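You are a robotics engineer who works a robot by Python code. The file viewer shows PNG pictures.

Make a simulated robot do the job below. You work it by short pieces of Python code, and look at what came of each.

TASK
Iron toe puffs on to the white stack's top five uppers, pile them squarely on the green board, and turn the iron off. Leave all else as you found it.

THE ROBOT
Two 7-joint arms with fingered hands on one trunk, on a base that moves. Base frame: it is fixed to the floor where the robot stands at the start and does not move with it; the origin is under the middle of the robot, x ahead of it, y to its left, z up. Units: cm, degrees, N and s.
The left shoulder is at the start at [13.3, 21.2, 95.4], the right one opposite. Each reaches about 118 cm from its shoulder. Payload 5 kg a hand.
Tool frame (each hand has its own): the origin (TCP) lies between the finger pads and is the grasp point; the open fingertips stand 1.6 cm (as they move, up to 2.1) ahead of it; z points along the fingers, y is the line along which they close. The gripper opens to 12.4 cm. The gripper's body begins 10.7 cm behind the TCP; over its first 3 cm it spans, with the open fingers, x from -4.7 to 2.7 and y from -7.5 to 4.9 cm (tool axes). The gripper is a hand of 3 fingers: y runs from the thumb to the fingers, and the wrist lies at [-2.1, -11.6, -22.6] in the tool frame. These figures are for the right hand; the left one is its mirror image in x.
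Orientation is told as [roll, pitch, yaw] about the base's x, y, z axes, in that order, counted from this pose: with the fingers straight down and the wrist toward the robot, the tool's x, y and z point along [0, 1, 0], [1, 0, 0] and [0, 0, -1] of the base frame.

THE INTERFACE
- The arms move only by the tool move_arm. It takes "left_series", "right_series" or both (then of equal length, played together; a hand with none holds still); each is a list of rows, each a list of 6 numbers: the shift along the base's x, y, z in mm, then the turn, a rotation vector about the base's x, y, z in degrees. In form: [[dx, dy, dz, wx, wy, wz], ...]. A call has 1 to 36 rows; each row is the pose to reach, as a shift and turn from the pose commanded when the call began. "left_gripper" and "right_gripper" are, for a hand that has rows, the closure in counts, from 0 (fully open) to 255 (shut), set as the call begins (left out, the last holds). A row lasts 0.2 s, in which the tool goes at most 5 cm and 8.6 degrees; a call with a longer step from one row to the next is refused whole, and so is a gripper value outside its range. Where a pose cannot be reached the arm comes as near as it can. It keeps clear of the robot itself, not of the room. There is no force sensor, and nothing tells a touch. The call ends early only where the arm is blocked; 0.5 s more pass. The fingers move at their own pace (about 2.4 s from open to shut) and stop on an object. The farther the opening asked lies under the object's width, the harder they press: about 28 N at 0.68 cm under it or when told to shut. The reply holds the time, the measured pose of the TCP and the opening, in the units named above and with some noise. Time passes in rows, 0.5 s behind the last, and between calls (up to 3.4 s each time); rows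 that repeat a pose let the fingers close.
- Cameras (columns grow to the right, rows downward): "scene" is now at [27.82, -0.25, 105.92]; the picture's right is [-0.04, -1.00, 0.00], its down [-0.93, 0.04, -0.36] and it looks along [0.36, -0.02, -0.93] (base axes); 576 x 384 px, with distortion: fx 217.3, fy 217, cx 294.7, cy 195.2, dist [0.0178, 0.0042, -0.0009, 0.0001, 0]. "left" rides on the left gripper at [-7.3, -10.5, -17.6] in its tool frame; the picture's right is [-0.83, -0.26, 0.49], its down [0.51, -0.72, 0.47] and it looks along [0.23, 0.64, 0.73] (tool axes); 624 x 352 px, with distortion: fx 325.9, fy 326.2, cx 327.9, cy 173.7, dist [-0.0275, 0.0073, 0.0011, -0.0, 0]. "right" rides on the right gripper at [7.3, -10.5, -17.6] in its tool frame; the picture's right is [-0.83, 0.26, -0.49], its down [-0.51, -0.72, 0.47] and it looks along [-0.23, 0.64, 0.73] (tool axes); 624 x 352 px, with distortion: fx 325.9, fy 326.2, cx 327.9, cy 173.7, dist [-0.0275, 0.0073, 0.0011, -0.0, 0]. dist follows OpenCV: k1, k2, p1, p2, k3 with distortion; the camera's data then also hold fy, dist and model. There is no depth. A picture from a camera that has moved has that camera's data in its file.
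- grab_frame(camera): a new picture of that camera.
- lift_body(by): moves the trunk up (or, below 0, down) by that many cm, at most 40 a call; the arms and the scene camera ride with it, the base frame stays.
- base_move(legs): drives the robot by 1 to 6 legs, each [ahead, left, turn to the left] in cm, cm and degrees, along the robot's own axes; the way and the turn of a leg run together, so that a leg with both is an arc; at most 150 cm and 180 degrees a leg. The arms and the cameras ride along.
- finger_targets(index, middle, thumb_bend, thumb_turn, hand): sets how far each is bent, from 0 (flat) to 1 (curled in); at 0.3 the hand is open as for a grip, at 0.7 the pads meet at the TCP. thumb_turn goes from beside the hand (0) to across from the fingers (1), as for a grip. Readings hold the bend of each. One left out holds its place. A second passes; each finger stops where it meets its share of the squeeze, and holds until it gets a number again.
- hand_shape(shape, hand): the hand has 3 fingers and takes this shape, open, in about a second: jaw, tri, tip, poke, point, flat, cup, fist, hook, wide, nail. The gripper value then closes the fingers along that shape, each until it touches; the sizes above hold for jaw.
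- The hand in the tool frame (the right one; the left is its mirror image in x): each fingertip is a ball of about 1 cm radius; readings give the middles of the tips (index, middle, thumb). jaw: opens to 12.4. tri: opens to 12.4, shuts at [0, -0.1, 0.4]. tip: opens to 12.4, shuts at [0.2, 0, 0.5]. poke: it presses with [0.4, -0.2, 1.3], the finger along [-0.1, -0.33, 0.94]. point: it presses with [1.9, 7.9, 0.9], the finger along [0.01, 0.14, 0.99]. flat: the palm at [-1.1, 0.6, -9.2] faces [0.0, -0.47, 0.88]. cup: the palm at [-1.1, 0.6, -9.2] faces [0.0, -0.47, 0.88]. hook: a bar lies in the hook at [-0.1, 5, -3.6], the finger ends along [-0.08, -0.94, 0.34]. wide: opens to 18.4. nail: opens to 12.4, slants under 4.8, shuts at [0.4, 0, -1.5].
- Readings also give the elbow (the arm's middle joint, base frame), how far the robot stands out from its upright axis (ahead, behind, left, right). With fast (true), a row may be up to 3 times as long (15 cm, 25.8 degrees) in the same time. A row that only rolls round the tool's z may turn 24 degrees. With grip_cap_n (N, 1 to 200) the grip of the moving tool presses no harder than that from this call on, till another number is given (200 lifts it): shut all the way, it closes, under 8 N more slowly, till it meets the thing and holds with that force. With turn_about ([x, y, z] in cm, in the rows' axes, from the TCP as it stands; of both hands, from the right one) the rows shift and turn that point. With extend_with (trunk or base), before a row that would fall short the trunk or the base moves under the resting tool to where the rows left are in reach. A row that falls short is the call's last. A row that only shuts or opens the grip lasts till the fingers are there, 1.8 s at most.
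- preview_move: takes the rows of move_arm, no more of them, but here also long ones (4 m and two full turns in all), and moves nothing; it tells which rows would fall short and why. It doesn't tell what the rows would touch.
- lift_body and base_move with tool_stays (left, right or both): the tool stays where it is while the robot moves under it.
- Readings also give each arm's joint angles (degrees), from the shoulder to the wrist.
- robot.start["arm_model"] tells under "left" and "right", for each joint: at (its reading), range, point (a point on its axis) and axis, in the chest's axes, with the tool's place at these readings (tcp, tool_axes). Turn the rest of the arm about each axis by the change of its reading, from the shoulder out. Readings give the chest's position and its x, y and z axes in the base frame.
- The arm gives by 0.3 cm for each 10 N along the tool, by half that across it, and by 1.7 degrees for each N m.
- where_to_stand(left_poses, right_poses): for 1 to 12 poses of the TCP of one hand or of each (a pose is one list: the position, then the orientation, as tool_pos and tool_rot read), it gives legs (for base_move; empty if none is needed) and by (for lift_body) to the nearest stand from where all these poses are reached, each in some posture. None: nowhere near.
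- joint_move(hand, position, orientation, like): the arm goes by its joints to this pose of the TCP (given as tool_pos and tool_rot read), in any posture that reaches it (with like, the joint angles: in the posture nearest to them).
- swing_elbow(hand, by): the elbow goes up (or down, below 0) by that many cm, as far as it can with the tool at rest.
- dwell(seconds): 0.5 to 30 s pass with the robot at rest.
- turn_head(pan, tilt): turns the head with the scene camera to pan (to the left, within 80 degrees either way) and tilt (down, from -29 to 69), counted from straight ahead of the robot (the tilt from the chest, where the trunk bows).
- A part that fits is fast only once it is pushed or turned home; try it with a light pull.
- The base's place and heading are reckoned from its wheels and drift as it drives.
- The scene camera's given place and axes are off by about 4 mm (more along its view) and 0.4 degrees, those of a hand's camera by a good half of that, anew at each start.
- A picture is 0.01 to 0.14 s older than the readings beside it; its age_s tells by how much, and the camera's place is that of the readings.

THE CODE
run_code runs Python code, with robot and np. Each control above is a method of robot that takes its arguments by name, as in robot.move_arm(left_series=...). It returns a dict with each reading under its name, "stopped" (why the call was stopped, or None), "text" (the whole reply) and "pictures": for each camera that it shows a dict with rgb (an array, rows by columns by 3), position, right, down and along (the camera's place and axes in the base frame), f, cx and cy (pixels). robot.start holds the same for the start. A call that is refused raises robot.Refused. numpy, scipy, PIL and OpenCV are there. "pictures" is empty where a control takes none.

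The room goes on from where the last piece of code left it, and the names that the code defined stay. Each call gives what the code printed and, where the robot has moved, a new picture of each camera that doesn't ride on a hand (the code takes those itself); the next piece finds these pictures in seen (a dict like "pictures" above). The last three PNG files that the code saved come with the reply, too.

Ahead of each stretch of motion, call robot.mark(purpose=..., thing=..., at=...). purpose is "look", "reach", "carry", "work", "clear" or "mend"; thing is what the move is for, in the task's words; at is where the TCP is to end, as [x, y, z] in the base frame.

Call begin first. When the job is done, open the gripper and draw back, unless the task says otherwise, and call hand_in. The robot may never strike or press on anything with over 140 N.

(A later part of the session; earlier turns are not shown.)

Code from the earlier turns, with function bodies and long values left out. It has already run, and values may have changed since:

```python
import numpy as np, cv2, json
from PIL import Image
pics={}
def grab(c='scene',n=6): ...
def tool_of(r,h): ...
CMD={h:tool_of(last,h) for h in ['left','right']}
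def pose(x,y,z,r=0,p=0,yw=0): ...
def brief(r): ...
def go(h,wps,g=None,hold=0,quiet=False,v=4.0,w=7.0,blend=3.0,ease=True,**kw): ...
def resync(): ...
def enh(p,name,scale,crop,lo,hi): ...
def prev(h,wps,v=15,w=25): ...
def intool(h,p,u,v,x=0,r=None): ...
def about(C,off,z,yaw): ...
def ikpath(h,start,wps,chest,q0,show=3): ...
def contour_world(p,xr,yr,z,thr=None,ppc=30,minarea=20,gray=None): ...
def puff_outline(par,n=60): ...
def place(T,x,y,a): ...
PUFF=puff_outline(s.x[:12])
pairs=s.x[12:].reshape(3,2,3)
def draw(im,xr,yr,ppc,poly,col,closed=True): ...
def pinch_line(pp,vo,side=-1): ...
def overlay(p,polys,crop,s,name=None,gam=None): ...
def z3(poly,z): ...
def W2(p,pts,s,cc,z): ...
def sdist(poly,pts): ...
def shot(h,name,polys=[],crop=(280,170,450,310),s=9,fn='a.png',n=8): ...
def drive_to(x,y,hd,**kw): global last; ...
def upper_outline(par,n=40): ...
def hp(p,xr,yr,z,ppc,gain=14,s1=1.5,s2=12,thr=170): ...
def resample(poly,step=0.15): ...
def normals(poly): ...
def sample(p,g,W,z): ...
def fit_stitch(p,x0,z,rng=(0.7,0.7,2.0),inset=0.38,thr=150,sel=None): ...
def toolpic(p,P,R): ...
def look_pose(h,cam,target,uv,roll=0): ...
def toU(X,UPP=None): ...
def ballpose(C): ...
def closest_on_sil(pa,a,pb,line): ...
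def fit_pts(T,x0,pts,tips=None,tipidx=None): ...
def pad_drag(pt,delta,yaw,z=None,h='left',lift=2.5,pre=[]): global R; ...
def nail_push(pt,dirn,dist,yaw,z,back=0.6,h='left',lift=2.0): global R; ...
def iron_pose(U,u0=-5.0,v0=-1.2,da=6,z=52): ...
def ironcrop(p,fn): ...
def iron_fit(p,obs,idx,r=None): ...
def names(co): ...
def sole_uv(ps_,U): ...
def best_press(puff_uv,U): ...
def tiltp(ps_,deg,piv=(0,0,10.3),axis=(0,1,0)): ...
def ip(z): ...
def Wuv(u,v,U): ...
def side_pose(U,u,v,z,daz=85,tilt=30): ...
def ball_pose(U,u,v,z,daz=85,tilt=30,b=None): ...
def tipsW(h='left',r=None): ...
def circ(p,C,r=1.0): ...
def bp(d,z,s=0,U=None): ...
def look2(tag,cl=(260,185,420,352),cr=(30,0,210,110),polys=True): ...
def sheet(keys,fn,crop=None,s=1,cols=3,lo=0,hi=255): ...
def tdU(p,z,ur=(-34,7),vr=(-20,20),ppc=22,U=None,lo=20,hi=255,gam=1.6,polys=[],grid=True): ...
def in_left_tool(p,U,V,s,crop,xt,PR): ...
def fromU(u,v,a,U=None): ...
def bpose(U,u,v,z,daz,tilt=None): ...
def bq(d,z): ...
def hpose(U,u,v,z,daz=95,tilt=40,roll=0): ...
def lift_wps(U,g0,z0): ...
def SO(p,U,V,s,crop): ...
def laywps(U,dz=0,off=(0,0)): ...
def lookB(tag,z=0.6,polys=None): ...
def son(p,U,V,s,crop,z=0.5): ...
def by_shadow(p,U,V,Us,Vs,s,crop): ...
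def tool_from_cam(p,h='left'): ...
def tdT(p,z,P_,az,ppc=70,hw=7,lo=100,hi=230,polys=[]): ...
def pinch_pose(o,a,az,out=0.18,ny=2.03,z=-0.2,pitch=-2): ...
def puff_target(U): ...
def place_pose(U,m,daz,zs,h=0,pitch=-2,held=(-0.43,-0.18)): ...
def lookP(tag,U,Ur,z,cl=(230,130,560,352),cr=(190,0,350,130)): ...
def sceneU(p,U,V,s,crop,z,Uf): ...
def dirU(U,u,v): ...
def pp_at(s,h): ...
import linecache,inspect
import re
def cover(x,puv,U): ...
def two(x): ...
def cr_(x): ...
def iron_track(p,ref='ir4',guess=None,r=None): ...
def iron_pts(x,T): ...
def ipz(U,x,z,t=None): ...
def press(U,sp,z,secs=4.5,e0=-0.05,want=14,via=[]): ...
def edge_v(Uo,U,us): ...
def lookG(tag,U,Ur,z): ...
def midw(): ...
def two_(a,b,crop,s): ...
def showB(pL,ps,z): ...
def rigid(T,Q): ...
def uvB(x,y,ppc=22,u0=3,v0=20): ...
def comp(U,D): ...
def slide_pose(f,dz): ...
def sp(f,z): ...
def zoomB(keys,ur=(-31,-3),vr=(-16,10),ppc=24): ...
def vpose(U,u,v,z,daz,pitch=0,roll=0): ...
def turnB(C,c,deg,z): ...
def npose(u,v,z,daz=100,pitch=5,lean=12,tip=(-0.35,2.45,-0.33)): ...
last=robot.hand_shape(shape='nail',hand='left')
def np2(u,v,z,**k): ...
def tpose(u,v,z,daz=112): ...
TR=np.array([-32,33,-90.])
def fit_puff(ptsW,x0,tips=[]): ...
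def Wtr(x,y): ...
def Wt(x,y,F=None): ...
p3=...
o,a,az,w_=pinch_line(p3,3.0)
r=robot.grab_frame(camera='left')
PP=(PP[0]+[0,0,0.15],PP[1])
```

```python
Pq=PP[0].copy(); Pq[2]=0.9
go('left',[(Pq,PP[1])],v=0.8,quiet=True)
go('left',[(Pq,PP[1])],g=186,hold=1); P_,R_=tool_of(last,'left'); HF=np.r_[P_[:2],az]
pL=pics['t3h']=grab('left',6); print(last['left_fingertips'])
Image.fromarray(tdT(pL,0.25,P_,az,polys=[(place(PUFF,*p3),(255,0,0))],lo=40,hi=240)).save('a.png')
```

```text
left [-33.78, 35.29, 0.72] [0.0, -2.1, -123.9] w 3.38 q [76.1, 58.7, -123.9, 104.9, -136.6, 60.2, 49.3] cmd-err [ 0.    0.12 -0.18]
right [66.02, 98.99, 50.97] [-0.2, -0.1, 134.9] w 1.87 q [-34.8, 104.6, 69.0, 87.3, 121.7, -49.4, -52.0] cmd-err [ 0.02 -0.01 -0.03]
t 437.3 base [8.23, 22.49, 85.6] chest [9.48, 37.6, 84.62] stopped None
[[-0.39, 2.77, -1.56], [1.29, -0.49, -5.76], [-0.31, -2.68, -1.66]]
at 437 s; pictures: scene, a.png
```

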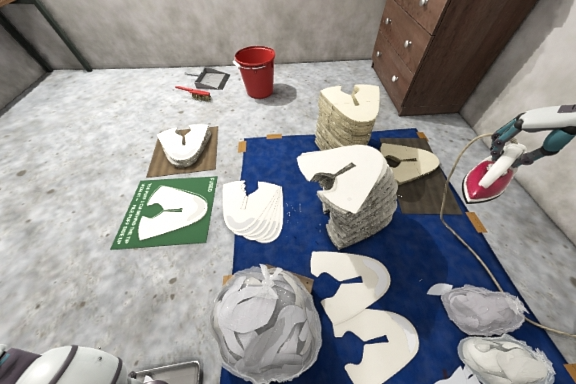

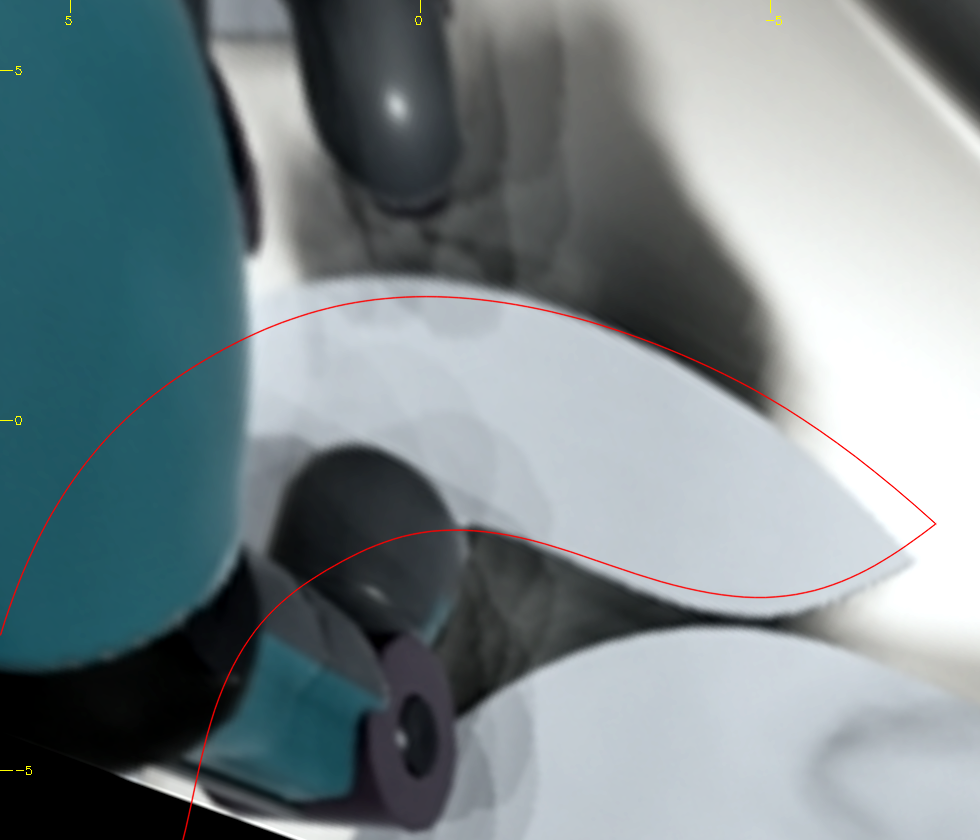

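```python
p3,res=fit_puff([Wt(*q) for q in [(290,287),(390,276),(500,288),(620,328),(760,408),(850,490),(475,525),(550,550),(660,597),(760,617),(850,597)]],p3,[(Wt(915,560),-1)]); print(p3,res)
o,a,az,w_=pinch_line(p3,3.0); PP=pinch_pose(o,a,az,out=0.5,ny=2.22,z=-0.36); print(PP[0],az)
er=tool_of(last,'left')[0]-CMD['left'][0]; PP=(PP[0]-er*[1,1,0],PP[1])
go('left',[(PP[0]+[0,0,1.0],PP[1]),PP],v=0.6,w=3,blend=0.2,hold=2); print(last['left_fingertips'])
pics['t3c']=grab('left',3)
zt=tool_of(last,'left')[0][2]
if zt<-0.1:
    go('left',[PP],g=238,hold=3,grip_cap_n=5); print(last['left_fingertips'])
pics['t3d']=grab('left',6)
sheet(['t3c','t3d'],'a.png',(280,165,460,300),5,2,40,230)
```

```text
[ -32.26   32.42 -100.65] [0.02 0.   0.02 0.05 0.06 0.01 0.07 0.03 0.01 0.02 0.02 0.02 0.03]
[-33.87  34.96  -0.36] -130.08050912415558
left [-33.82, 34.88, -0.12] [-0.3, -1.8, -130.1] w 3.44 q [76.0, 56.4, -126.1, 103.9, -140.7, 62.2, 49.1] cmd-err [0.05 0.04 0.24]
right [66.04, 98.98, 50.96] [-0.2, -0.1, 134.9] w 1.87 q [-34.8, 104.6, 69.0, 87.3, 121.7, -49.4, -52.0] cmd-err [ 0.04 -0.02 -0.04]
t 439.0 base [8.23, 22.49, 85.6] chest [9.51, 37.6, 84.58] stopped None
[[-0.39, 2.77, -1.56], [1.29, -0.49, -5.76], [-0.31, -2.68, -1.66]]
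left [-33.92, 34.84, -0.33] [-0.3, -1.9, -130.1] w 1.16 q [75.9, 56.3, -126.1, 103.7, -140.5, 62.2, 49.0] cmd-err [-0.05  0.    0.03]
right [66.03, 98.98, 50.96] [-0.2, -0.1, 134.9] w 1.87 q [-34.8, 104.6, 69.0, 87.3, 121.7, -49.4, -52.0] cmd-err [ 0.03 -0.02 -0.04]
t 440.3 base [8.23, 22.49, 85.6] chest [9.5, 37.61, 84.57] stopped None
[[-0.63, 1.44, -1.68], [1.27, -0.42, -5.89], [-0.35, -1.65, -1.8]]
at 440 s; pictures: scene, a.png
```

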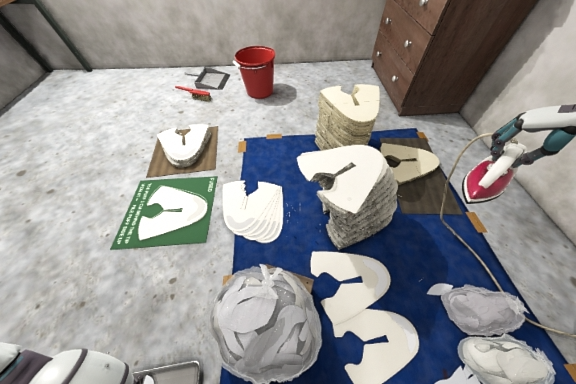

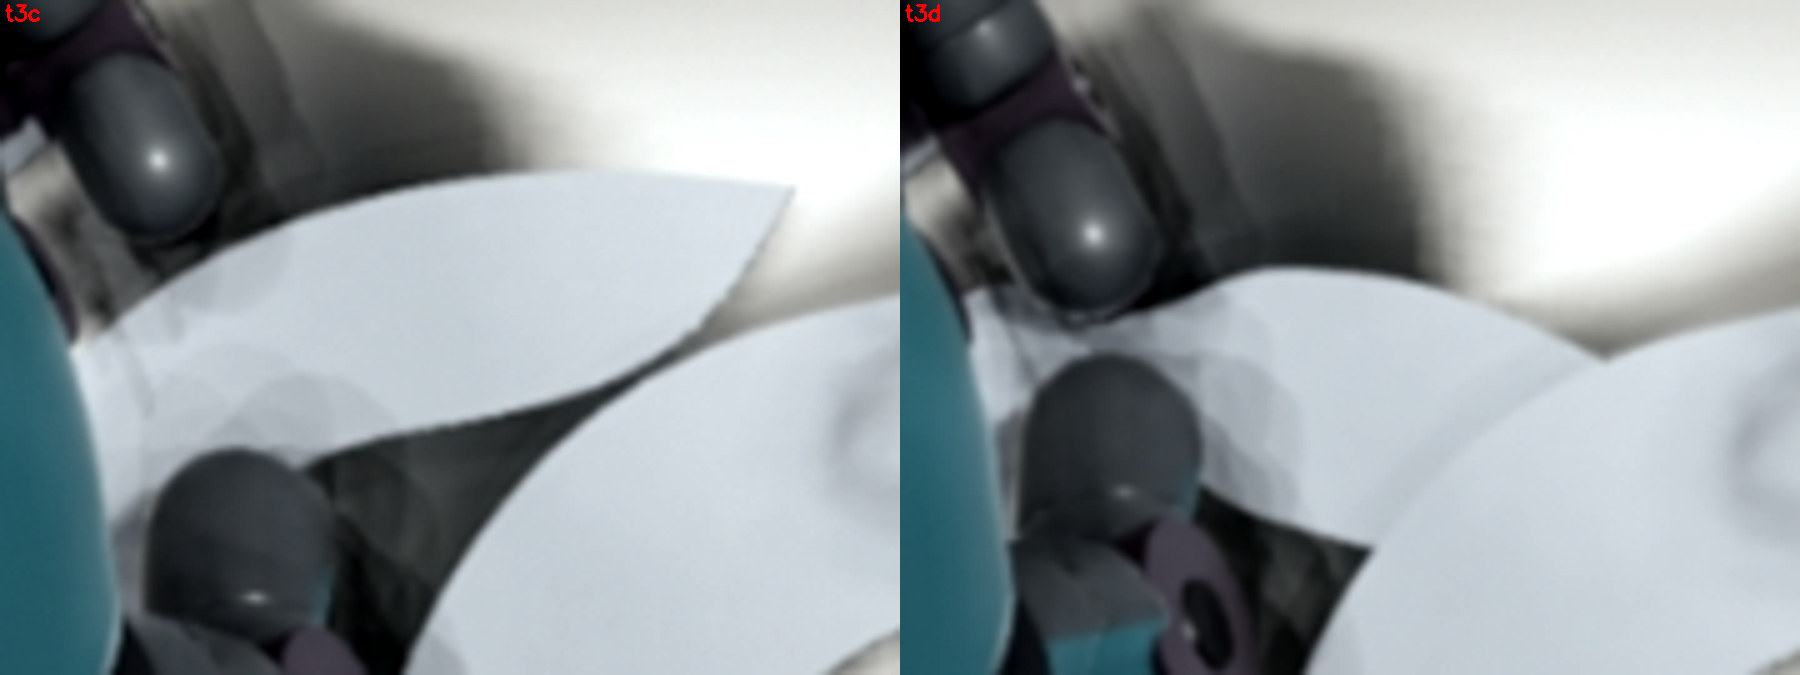

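```python
pics['t3f']=grab('left',16)
sheet(['t7','t8','t3f'],'a.png',(285,195,375,275),6.6,3,90,215)
overlay(pics['t3f'],[],(130,100,560,352),3,'b.png',gam=1.3)
```

```text
at 440 s; pictures: a.png, b.png
```

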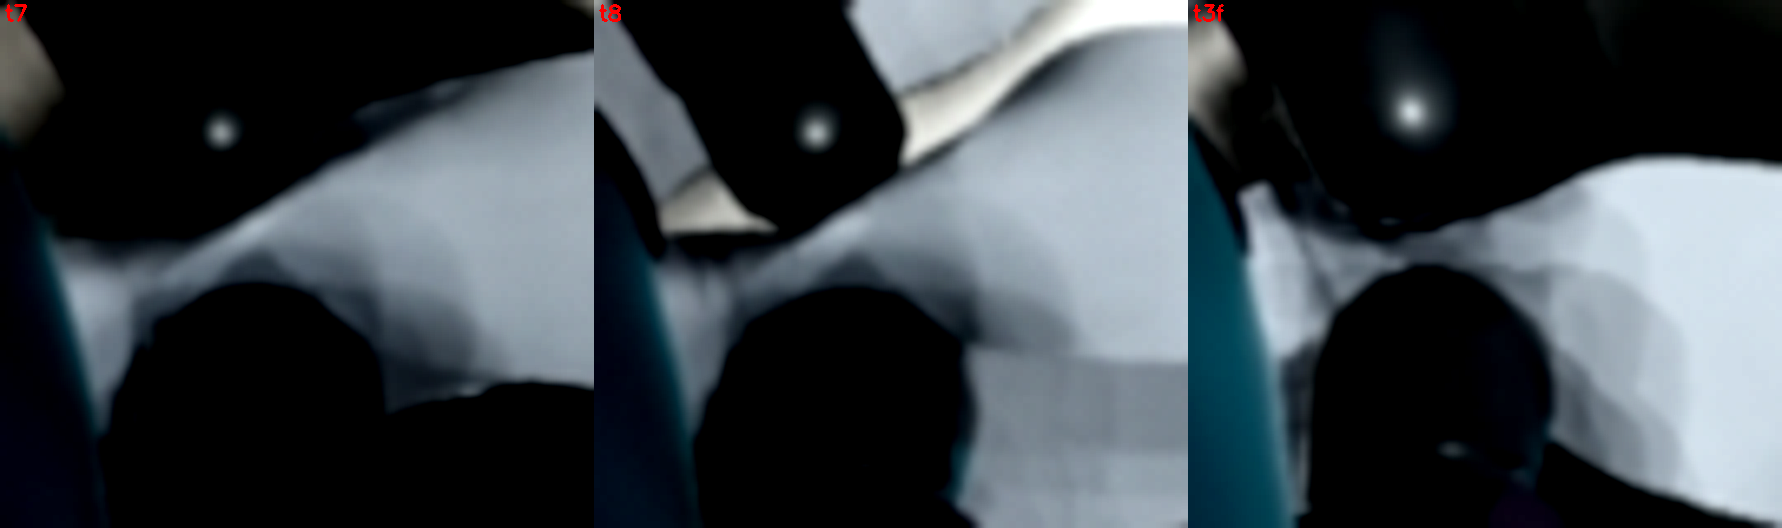

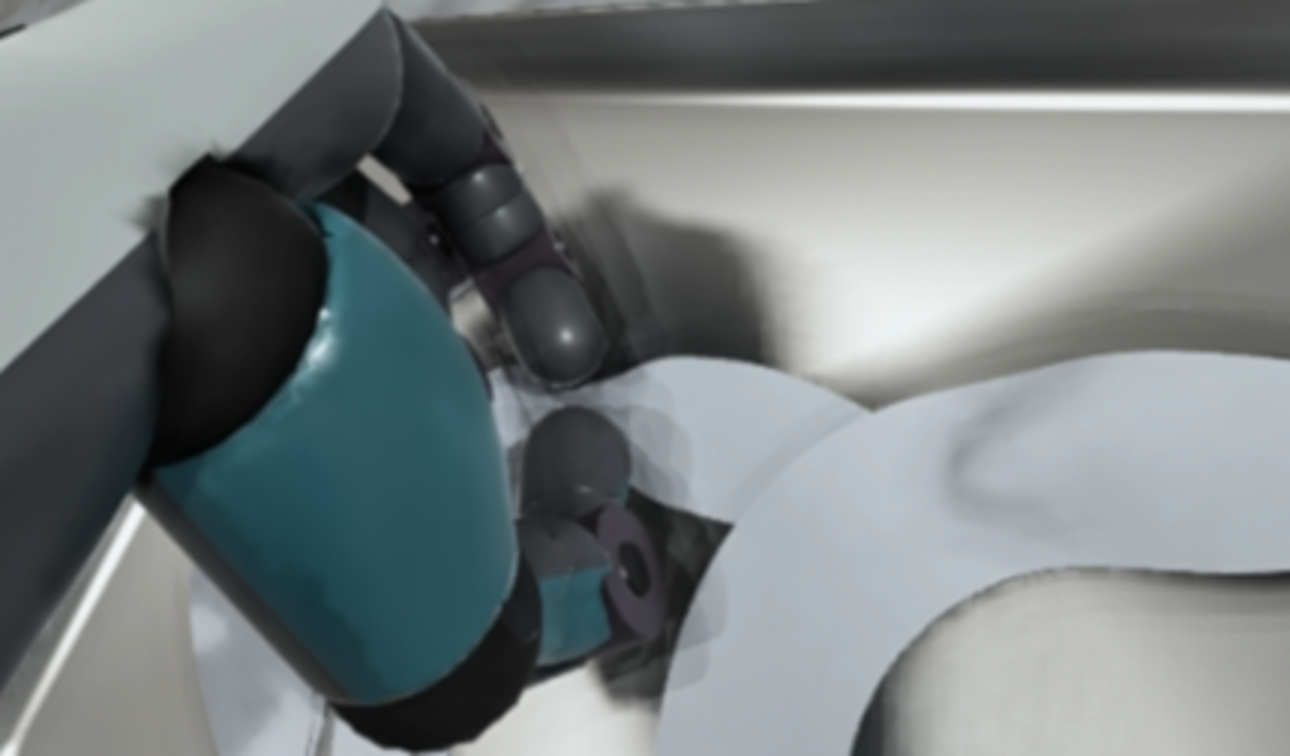

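```python
d2=np.array([np.cos(np.radians(az)),np.sin(np.radians(az)),0])
go('left',[(PP[0]+[0,0,0.12],PP[1])],g=242,hold=2,v=0.3); print(last['left_fingertips'])
pics['t3g']=grab('left',4)
go('left',[(PP[0]+[0,0,1.0],PP[1]),(PP[0]+d2*2.0+[0,0,2.2],PP[1]),(PP[0]+d2*2.2+[0,0,4.8],PP[1])],v=0.8,blend=0.4); print(last['left_fingertips'])
pics['t3e']=grab('left',6)
sheet(['t3g','t3e'],'a.png',(170,130,520,352),2.6,2,40,230)
```

```text
left [-33.94, 34.84, -0.34] [-0.2, -1.9, -130.1] w 0.66 q [75.9, 56.3, -126.1, 103.7, -140.6, 62.1, 48.9] cmd-err [-0.07  0.   -0.1 ]
right [66.03, 98.98, 50.97] [-0.2, -0.1, 134.9] w 1.87 q [-34.8, 104.6, 69.0, 87.3, 121.7, -49.4, -52.0] cmd-err [ 0.03 -0.02 -0.03]
t 441.6 base [8.23, 22.49, 85.6] chest [9.49, 37.61, 84.57] stopped None
[[-0.62, 0.99, -1.54], [1.33, -0.48, -6.92], [-0.33, -1.28, -1.8]]
left [-35.29, 33.37, 4.35] [-0.2, -1.9, -130.1] w 0.61 q [73.4, 63.0, -122.9, 110.6, -144.5, 65.2, 48.2] cmd-err [ 0.    0.22 -0.09]
right [66.02, 98.99, 50.97] [-0.2, -0.1, 134.9] w 1.87 q [-34.8, 104.7, 69.0, 87.3, 121.7, -49.4, -52.0] cmd-err [ 0.02 -0.01 -0.03]
t 444.4 base [8.23, 22.49, 85.6] chest [9.48, 37.6, 84.62] stopped None
[[-0.62, 1.31, -1.39], [1.28, -0.55, -5.68], [-0.25, -1.41, -1.69]]
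at 444 s; pictures: scene, a.png
```

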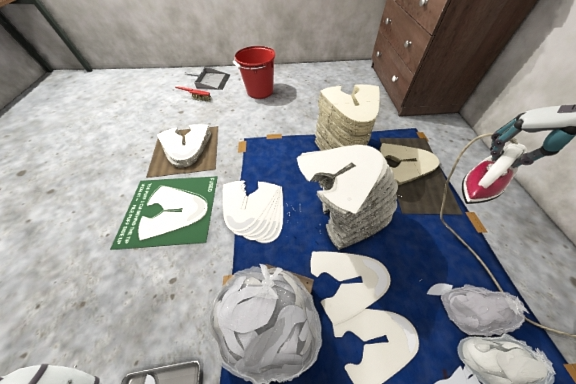

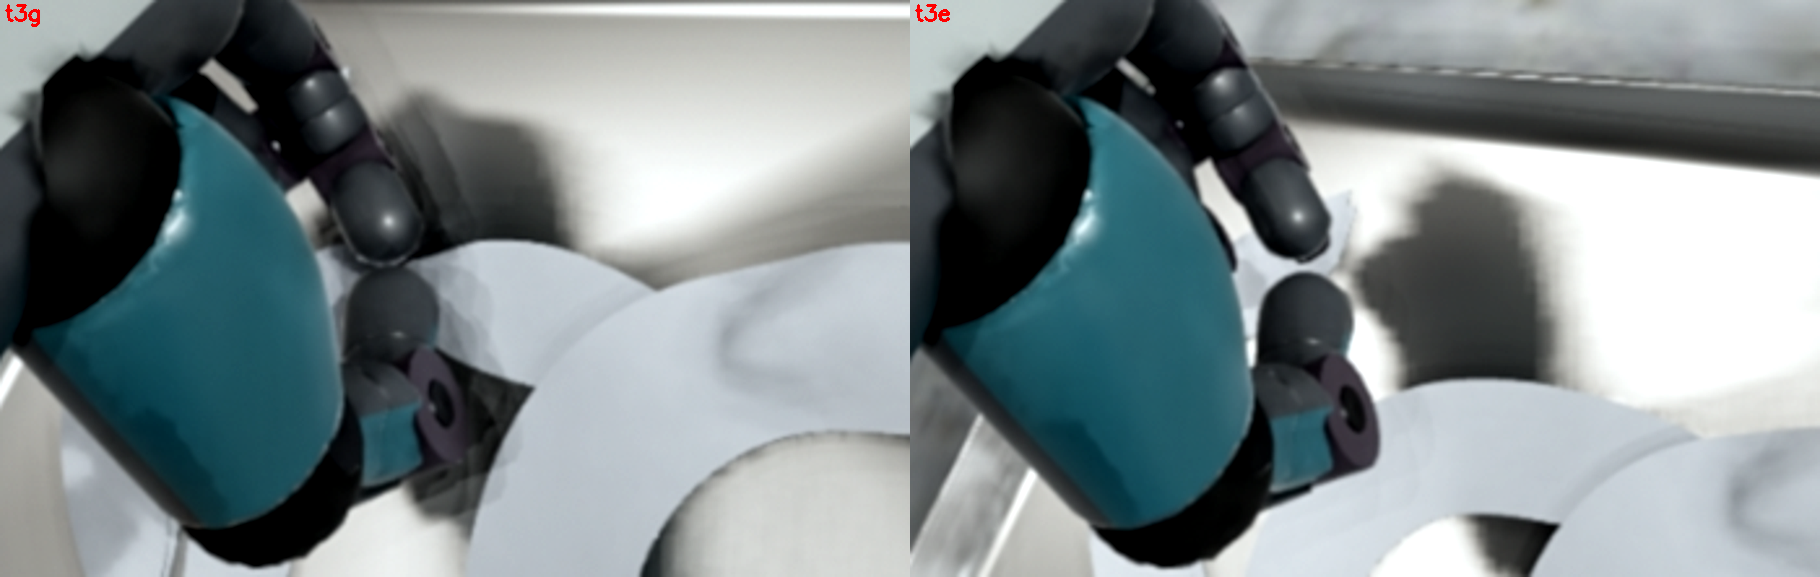

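```python
src={k:''.join(linecache.cache[k][2]) for k in linecache.cache if k.startswith('code')}
for k in sorted(src,key=lambda s:int(s[4:])):
    n=int(k[4:])
    if 55<n<80 and ("go('left'" in src[k] or 'finger_targets' in src[k]): print('####',k); print('\n'.join(l[:230] for l in src[k].split('\n') if ('go(' in l or 'finger_t' in l or 'mark' in l or 'pinch' in l or 'hand_shape' in l)))
print([k for k in pics if re.match(r'l\d+$',k)])
pL=pics['t3e']=grab('left',10)
Image.fromarray(tdU(pL,0.25,ur=(-16,13),vr=(-14,14),ppc=36,U=TR,polys=[(place(PUFF,*pairs[2][1]),(255,0,0))],lo=40,hi=240,gam=1.3)).save('a.png')
```

```text
#### code59
go('left',[(P1,R)],v=0.5,quiet=True)
robot.mark(purpose="clear",thing="toe puff",at=[float(v) for v in P1])
go('left',[(P1,R)],g=150,hold=1); print(last['left_fingertips'],last['left_gripper_width'])
#### code60
robot.mark(purpose="clear",thing="toe puff",at=[28,116,46])
go('left',wps,v=3,blend=1.5)
#### code64
robot.mark(purpose="mend",thing="creased toe puff",at=[38.6,111.5,38.5])
last=robot.hand_shape(shape='poke',hand='left'); print(last['left_fingertips'],last['left_bend'])
go('left',wps,v=3,blend=1); print(last['left_fingertips'],last['left_bend'])
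#### code65
go('left',wps,v=0.5,blend=0.2)
#### code66
go('left',wps,v=0.5,blend=0.15)
#### code67
go('left',wps,v=2,blend=0.7)
#### code69
go('left',wps,v=0.7,blend=0.2,hold=2)
#### code70
go('left',[(P0+[0,0,0.12],R),(P0+[0,0,0.12]+ax*0.8,R)],v=0.3,blend=0.05)
#### code71
go('left',[(P0+ax*0.7+rt*0.4+[0,0,-0.08],R),(P0+ax*0.7+rt*0.4+[0,0,-0.3],R)],v=0.3,blend=0.05,hold=1,quiet=True)
robot.mark(purpose="clear",thing="toe puff",at=[27,116,45])
go('left',[(CMD['left'][0]+[0,0,4],R),pose(27,116,45,0,0,18)],v=3,blend=1.5)
['l6', 'l7', 'l9', 'l20', 'l21', 'l22', 'l23', 'l24', 'l25', 'l26', 'l27', 'l28', 'l29', 'l31', 'l32', 'l33', 'l34', 'l35', 'l37', 'l38', 'l39', 'l40', 'l41', 'l42', 'l44', 'l45', 'l46', 'l47']
at 444 s; pictures: a.png
```

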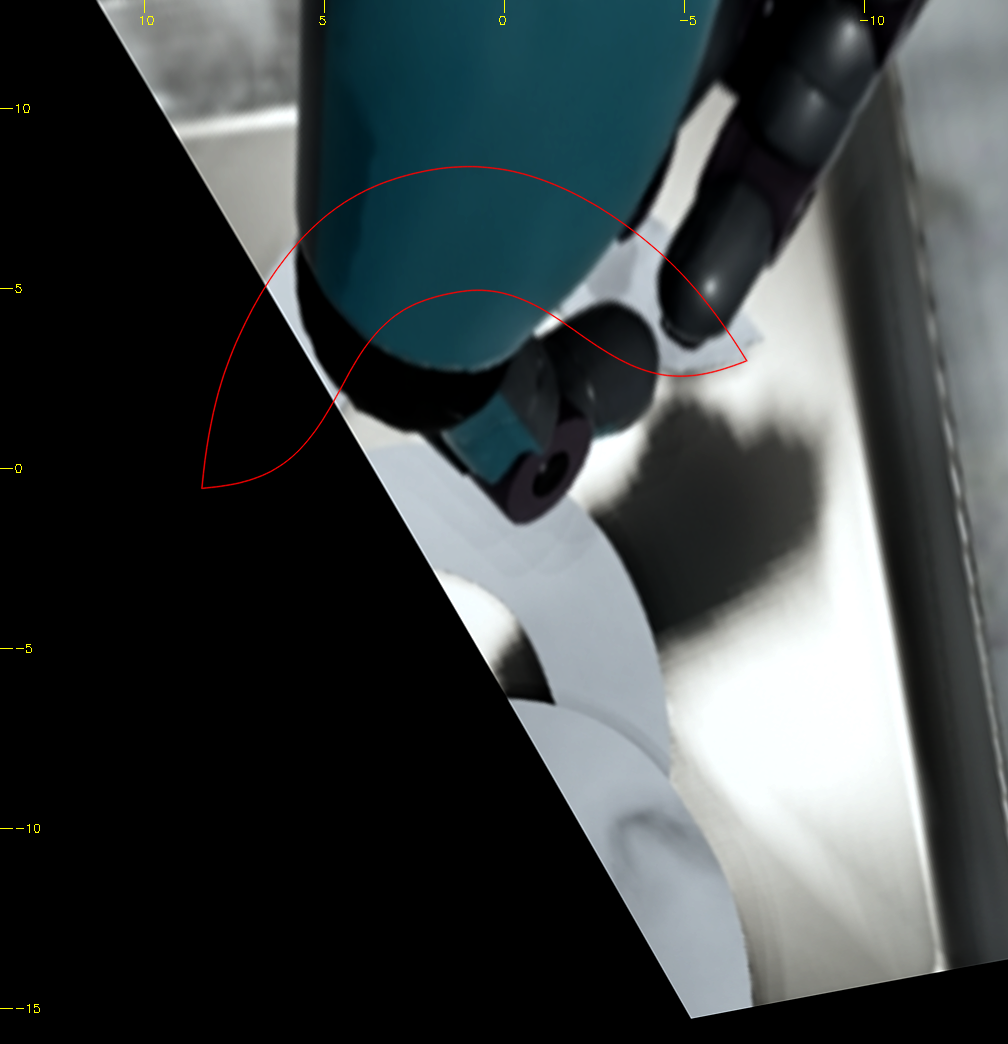

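```python
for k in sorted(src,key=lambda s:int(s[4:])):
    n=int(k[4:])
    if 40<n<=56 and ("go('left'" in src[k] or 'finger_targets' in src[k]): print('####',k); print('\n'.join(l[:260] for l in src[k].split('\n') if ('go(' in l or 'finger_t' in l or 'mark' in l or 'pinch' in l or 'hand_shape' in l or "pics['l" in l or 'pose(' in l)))
sheet(['l22','l23','l24','l25','l26','l27','l28','l29'],'a.png',(270,150,450,310),2.5,4,40,230)
```

```text
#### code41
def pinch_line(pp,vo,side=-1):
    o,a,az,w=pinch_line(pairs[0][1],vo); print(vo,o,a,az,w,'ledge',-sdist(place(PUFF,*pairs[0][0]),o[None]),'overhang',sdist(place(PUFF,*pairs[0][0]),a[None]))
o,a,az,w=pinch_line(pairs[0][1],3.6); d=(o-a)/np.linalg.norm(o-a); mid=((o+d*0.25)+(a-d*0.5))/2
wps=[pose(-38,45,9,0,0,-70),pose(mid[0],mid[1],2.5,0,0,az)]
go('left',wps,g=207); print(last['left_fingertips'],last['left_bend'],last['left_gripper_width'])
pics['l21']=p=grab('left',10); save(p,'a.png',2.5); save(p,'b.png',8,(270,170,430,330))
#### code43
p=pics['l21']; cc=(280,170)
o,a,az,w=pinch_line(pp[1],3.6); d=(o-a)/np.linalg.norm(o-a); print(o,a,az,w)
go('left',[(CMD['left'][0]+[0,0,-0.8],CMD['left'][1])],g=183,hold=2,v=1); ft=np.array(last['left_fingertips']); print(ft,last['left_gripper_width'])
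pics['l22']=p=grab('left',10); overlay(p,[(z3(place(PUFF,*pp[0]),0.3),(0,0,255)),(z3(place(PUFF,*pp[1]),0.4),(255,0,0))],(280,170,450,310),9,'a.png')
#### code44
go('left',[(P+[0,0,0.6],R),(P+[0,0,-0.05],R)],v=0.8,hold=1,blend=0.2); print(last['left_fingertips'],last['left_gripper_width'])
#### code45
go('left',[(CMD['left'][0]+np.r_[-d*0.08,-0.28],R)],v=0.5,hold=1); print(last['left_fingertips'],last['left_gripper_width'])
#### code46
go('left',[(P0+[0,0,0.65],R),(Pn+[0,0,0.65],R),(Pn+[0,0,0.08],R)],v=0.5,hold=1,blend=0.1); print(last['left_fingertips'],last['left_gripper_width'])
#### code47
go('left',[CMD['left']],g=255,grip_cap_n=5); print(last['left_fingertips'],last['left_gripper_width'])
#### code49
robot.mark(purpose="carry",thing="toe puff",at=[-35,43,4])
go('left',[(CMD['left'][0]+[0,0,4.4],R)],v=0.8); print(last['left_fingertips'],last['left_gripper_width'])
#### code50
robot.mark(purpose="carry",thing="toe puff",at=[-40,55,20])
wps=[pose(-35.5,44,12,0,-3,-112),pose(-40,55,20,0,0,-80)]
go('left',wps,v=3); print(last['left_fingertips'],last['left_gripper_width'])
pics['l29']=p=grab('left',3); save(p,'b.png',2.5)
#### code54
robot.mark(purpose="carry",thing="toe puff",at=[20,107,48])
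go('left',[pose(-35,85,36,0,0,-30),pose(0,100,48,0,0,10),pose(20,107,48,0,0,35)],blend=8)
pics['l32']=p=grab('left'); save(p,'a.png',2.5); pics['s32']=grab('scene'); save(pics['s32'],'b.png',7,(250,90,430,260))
at 444 s; pictures: a.png
```

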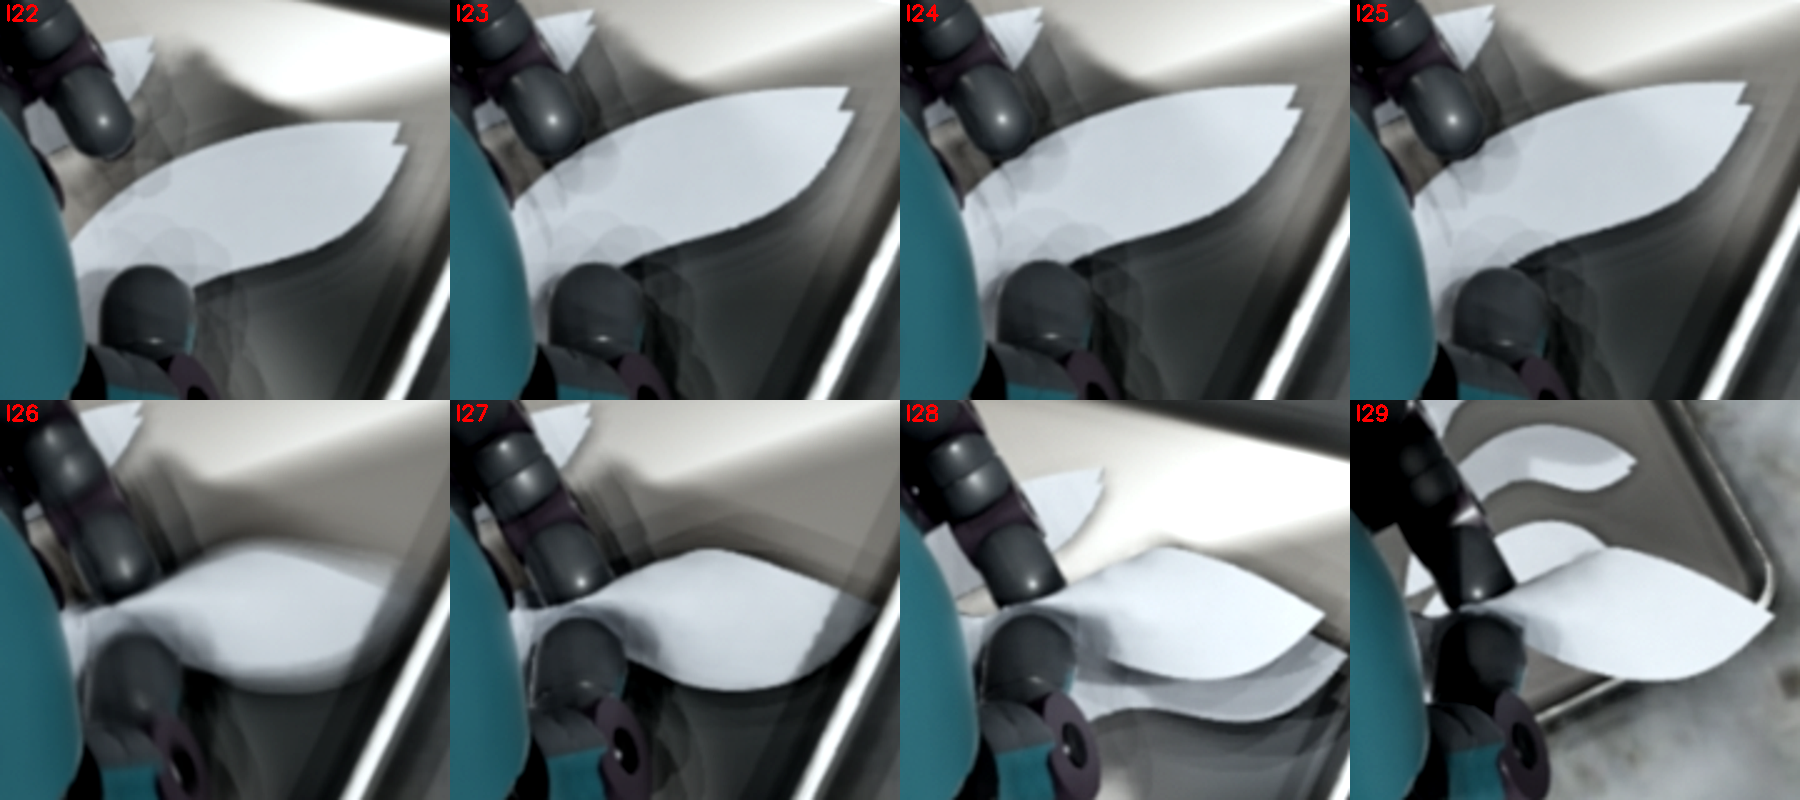

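```python
pf,res=fit_puff([Wtr(*q) for q in [(372,737),(440,708),(520,696),(600,715),(680,775),(730,860),(752,950),(756,1040),(480,823),(560,835),(610,875),(632,925)]],[-35,40.5,-125.]); print('far',pf,res)
pm,res=fit_puff([Wtr(*q) for q in [(375,448),(420,443),(570,497),(620,555),(655,640),(668,720),(670,770),(440,570),(490,595),(525,640),(553,700)]],[-32.5,33,-120.]); print('mid',pm,res)
pl_=[(place(PUFF,*pf),(255,0,0)),(place(PUFF,*pm),(0,0,255)),(place(PUFF,*pairs[2][1]),(0,160,0))]
Image.fromarray(np.hstack([tdU(pics[k],0.25,ur=(-22,13),vr=(-14,14),ppc=28,U=TR,polys=pl_,lo=40,hi=240,gam=1.3) for k in ('t3a','t3e')])).save('a.png')
for nm,pp_ in (('far',pf),('mid',pm)):
    for vo in (0.6,1.5,3.0):
        o_,a_,az_,w_=pinch_line(pp_,vo); P_=pinch_pose(o_,a_,az_)
        print(nm,vo,np.round(P_[0],1),round(az_),round(az_-pp_[2]),round(w_,2),prev('left',[(P_[0]+[0,0,4],P_[1]),P_])[:150])
for yw in (8,25,38):
    w=[pose(-35,42,15,0,-2,-115),pose(-38,68,30,0,-2,-68),pose(-22,92,46,0,-2,-30),pose(8,105,49,0,-2,yw-15),pose(38.5,118,35,0,-2,yw)]
    print(yw,prev('left',w)[:260])
```

```text
far [ -34.84   39.96 -114.62] [0.01 0.03 0.05 0.02 0.06 0.03 0.04 0.02 0.07 0.   0.06 0.04]
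mid [ -32.03   32.77 -111.76] [0.01 0.01 0.04 0.09 0.05 0.02 0.02 0.02 0.06 0.1  0.01]
far 0.6 [-34.4  41.8  -0.2] -120 -5 3.46 1 rows: every row is in reach
far 1.5 [-34.9  42.1  -0.2] -127 -13 3.45 1 rows: every row is in reach
far 3.0 [-35.7  42.9  -0.2] -144 -29 3.37 1 rows: every row is in reach
mid 0.6 [-31.7  34.6  -0.2] -117 -5 3.46 1 rows: every row is in reach
mid 1.5 [-32.1  34.9  -0.2] -125 -13 3.45 1 rows: every row is in reach
mid 3.0 [-33.   35.7  -0.2] -141 -29 3.37 1 rows: every row is in reach
8 10 rows: every row is in reach
25 10 rows: every row is in reach
38 10 rows: every row is in reach
at 444 s; pictures: scene, a.png
```

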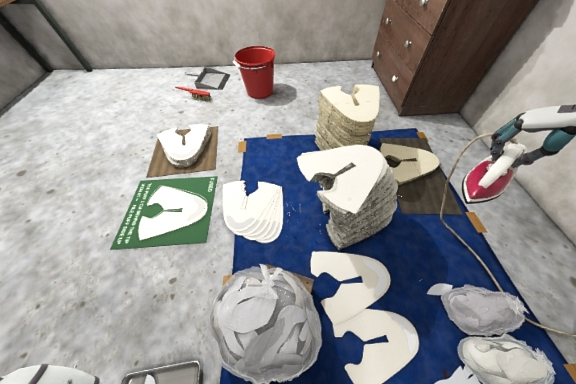

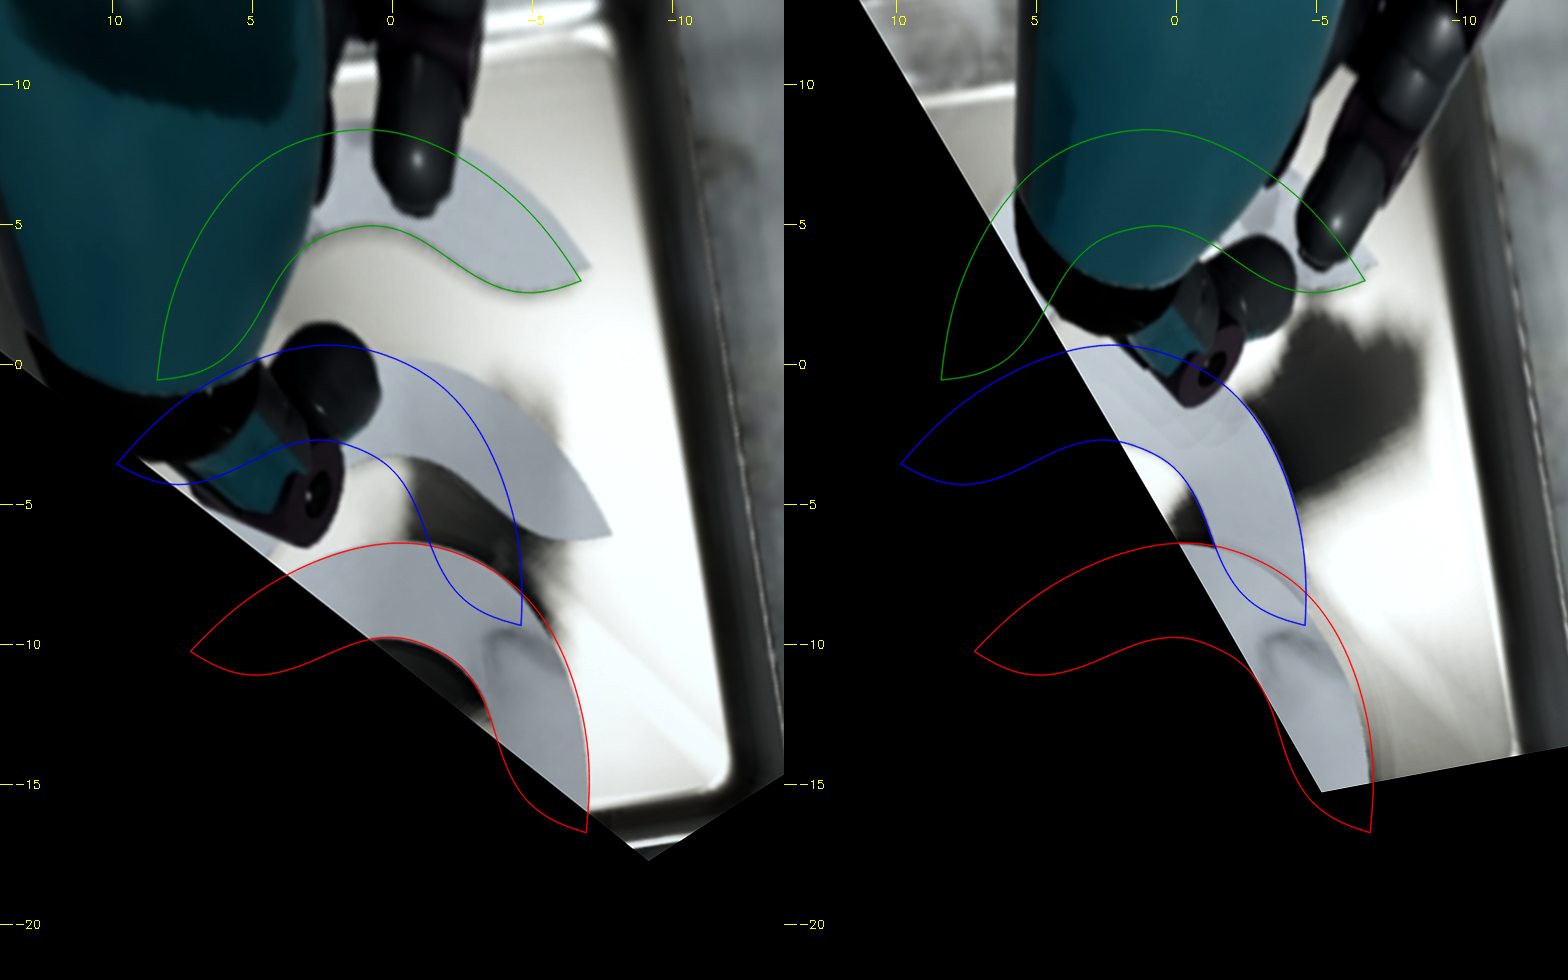

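```python
p3=pm.copy(); o,a,az,w_=pinch_line(p3,0.9); PP=pinch_pose(o,a,az,out=0.92,ny=2.42,z=-0.45,pitch=-5); print(PP[0],az,w_)
er=np.array([0,0.1,0]); PP=(PP[0]-er,PP[1])
robot.mark(purpose='mend',thing='toe puff 3 (pinch it again)',at=[float(v) for v in np.round(PP[0],1)])
go('left',[(PP[0]+[0,0,1.9],PP[1])],g=178,v=1.4,w=4,hold=1)
P_,R_=tool_of(last,'left'); HF=np.r_[P_[:2],az]; pL=pics['t3h']=grab('left',6); print(last['left_fingertips'],toU(o,HF),toU(a,HF))
Image.fromarray(tdT(pL,0.25,P_,az,polys=[(place(PUFF,*p3),(255,0,0))],lo=40,hi=240)).save('a.png')
```

```text
[-32.    34.4   -0.45] -119.41444546022501 3.457437269417281
left [-31.96, 34.23, 1.27] [-0.2, -5.1, -119.5] w 3.64 q [72.7, 58.4, -118.4, 105.1, -132.0, 63.1, 49.4] cmd-err [ 0.04 -0.07 -0.18]
right [66.02, 98.99, 50.98] [-0.2, -0.1, 134.9] w 1.87 q [-34.8, 104.7, 69.0, 87.3, 121.7, -49.4, -52.0] cmd-err [ 0.02 -0.01 -0.02]
t 445.9 base [8.23, 22.49, 85.6] chest [9.48, 37.6, 84.62] stopped None
[[-0.34, 2.95, -1.33], [1.28, -0.55, -5.68], [-0.37, -2.9, -1.57]] [ 1.37 -0.27] [-2.09 -0.27]
at 446 s; pictures: scene, a.png
```

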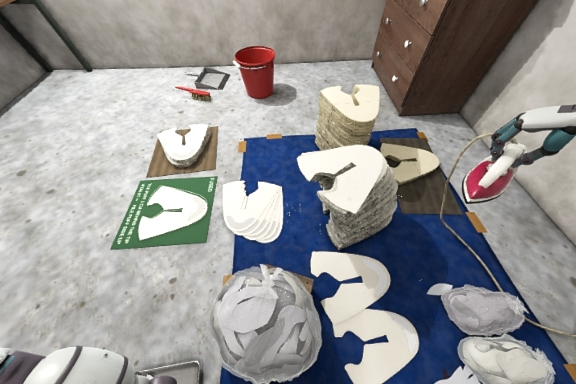

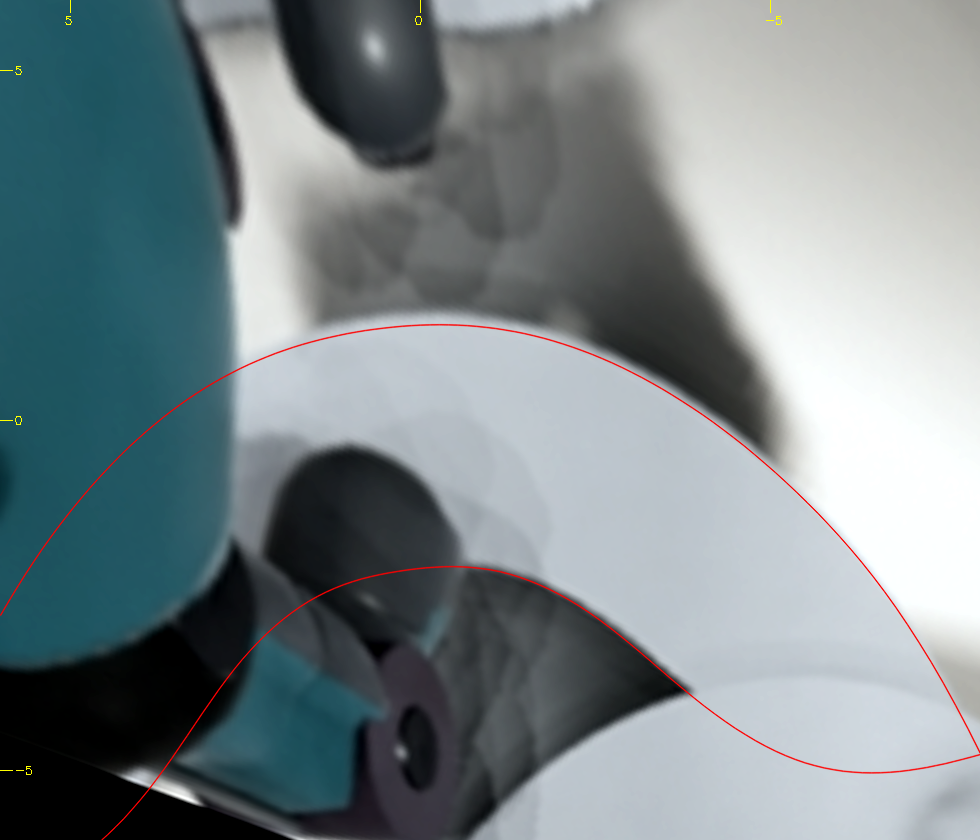

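```python
d2=np.array([np.cos(np.radians(az)),np.sin(np.radians(az)),0]); PP=(PP[0]-d2*0.08,PP[1])
go('left',[PP],v=0.7,hold=2); print(last['left_fingertips'])
pics['t3c']=grab('left',3)
go('left',[PP],g=238,hold=3,grip_cap_n=6); print(last['left_fingertips'])
pics['t3d']=grab('left',6)
sheet(['t3c','t3d'],'a.png',(280,165,460,300),5,2,40,230)
```

```text
left [-31.92, 34.52, -0.01] [-0.3, -4.4, -119.2] w 3.72 q [72.7, 57.1, -119.0, 103.1, -132.1, 61.5, 49.5] cmd-err [0.04 0.15 0.44]
right [66.05, 98.97, 50.94] [-0.2, -0.1, 134.9] w 1.87 q [-34.8, 104.6, 69.0, 87.3, 121.7, -49.4, -52.0] cmd-err [ 0.05 -0.03 -0.06]
t 447.8 base [8.23, 22.49, 85.6] chest [9.54, 37.59, 84.6] stopped None
[[-0.34, 2.95, -1.33], [1.28, -0.55, -5.68], [-0.37, -2.88, -1.72]]
left [-31.84, 34.44, -0.34] [-0.2, -4.9, -119.3] w 0.69 q [72.7, 56.7, -119.0, 102.5, -131.4, 61.8, 49.2] cmd-err [0.12 0.07 0.11]
right [66.04, 98.98, 50.96] [-0.2, -0.1, 134.9] w 1.87 q [-34.8, 104.6, 69.0, 87.3, 121.7, -49.4, -52.0] cmd-err [ 0.04 -0.02 -0.04]
t 449.5 base [8.23, 22.49, 85.6] chest [9.51, 37.6, 84.59] stopped None
[[-0.7, 0.64, -1.68], [1.22, -0.5, -6.74], [-0.29, -1.69, -1.85]]
at 450 s; pictures: scene, a.png
```

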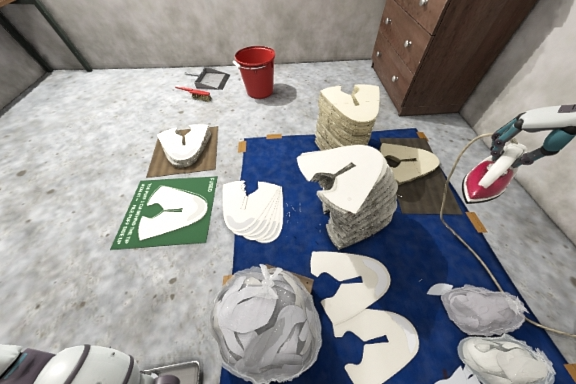

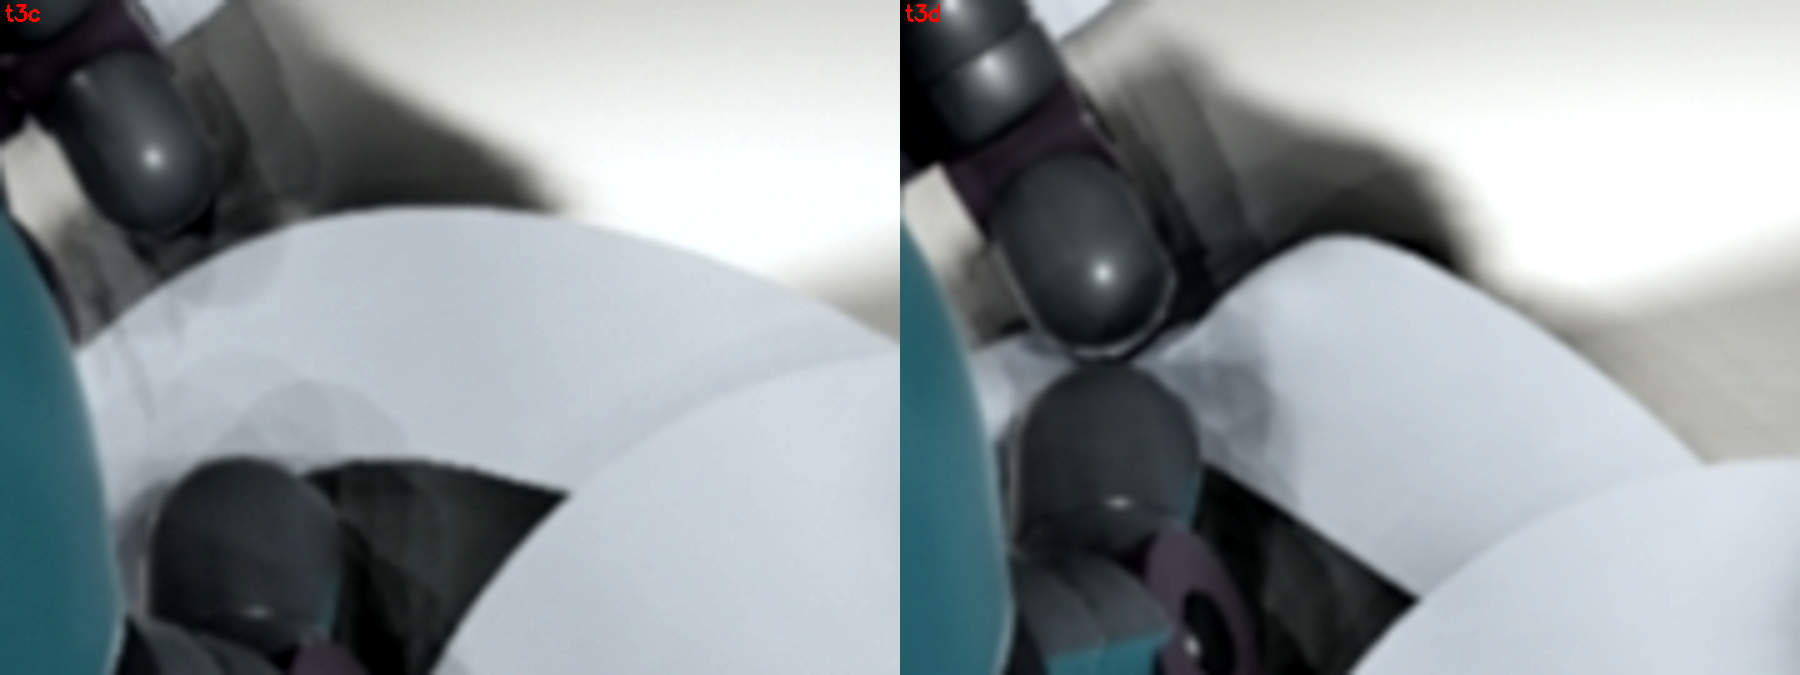

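```python
l2=np.array([-d2[1],d2[0],0]); dd_=d2*0.8+l2*0.6
robot.mark(purpose='carry',thing='toe puff 3',at=[38.5,118.0,34.6])
go('left',[(PP[0]+[0,0,1.0],PP[1]),(PP[0]+dd_*2.2+[0,0,2.4],PP[1]),(PP[0]+dd_*2.6+[0,0,5.2],PP[1])],v=0.7,blend=0.4); print(last['left_fingertips'])
pics['t3e']=grab('left',6)
overlay(pics['t3e'],[],(130,100,624,352),2.6,'a.png',gam=1.3)
```

```text
left [-31.57, 31.8, 4.66] [0.0, -5.1, -119.5] w 0.74 q [72.7, 60.8, -120.3, 110.8, -135.5, 64.5, 53.3] cmd-err [ 0.05  0.01 -0.09]
right [66.02, 98.98, 50.96] [-0.2, -0.1, 134.9] w 1.87 q [-34.8, 104.7, 69.0, 87.3, 121.7, -49.3, -52.0] cmd-err [ 0.02 -0.02 -0.04]
t 452.1 base [8.23, 22.49, 85.6] chest [9.48, 37.6, 84.63] stopped None
[[-0.58, 1.38, -1.33], [1.24, -0.4, -5.58], [-0.33, -1.51, -1.62]]
at 452 s; pictures: scene, a.png
```

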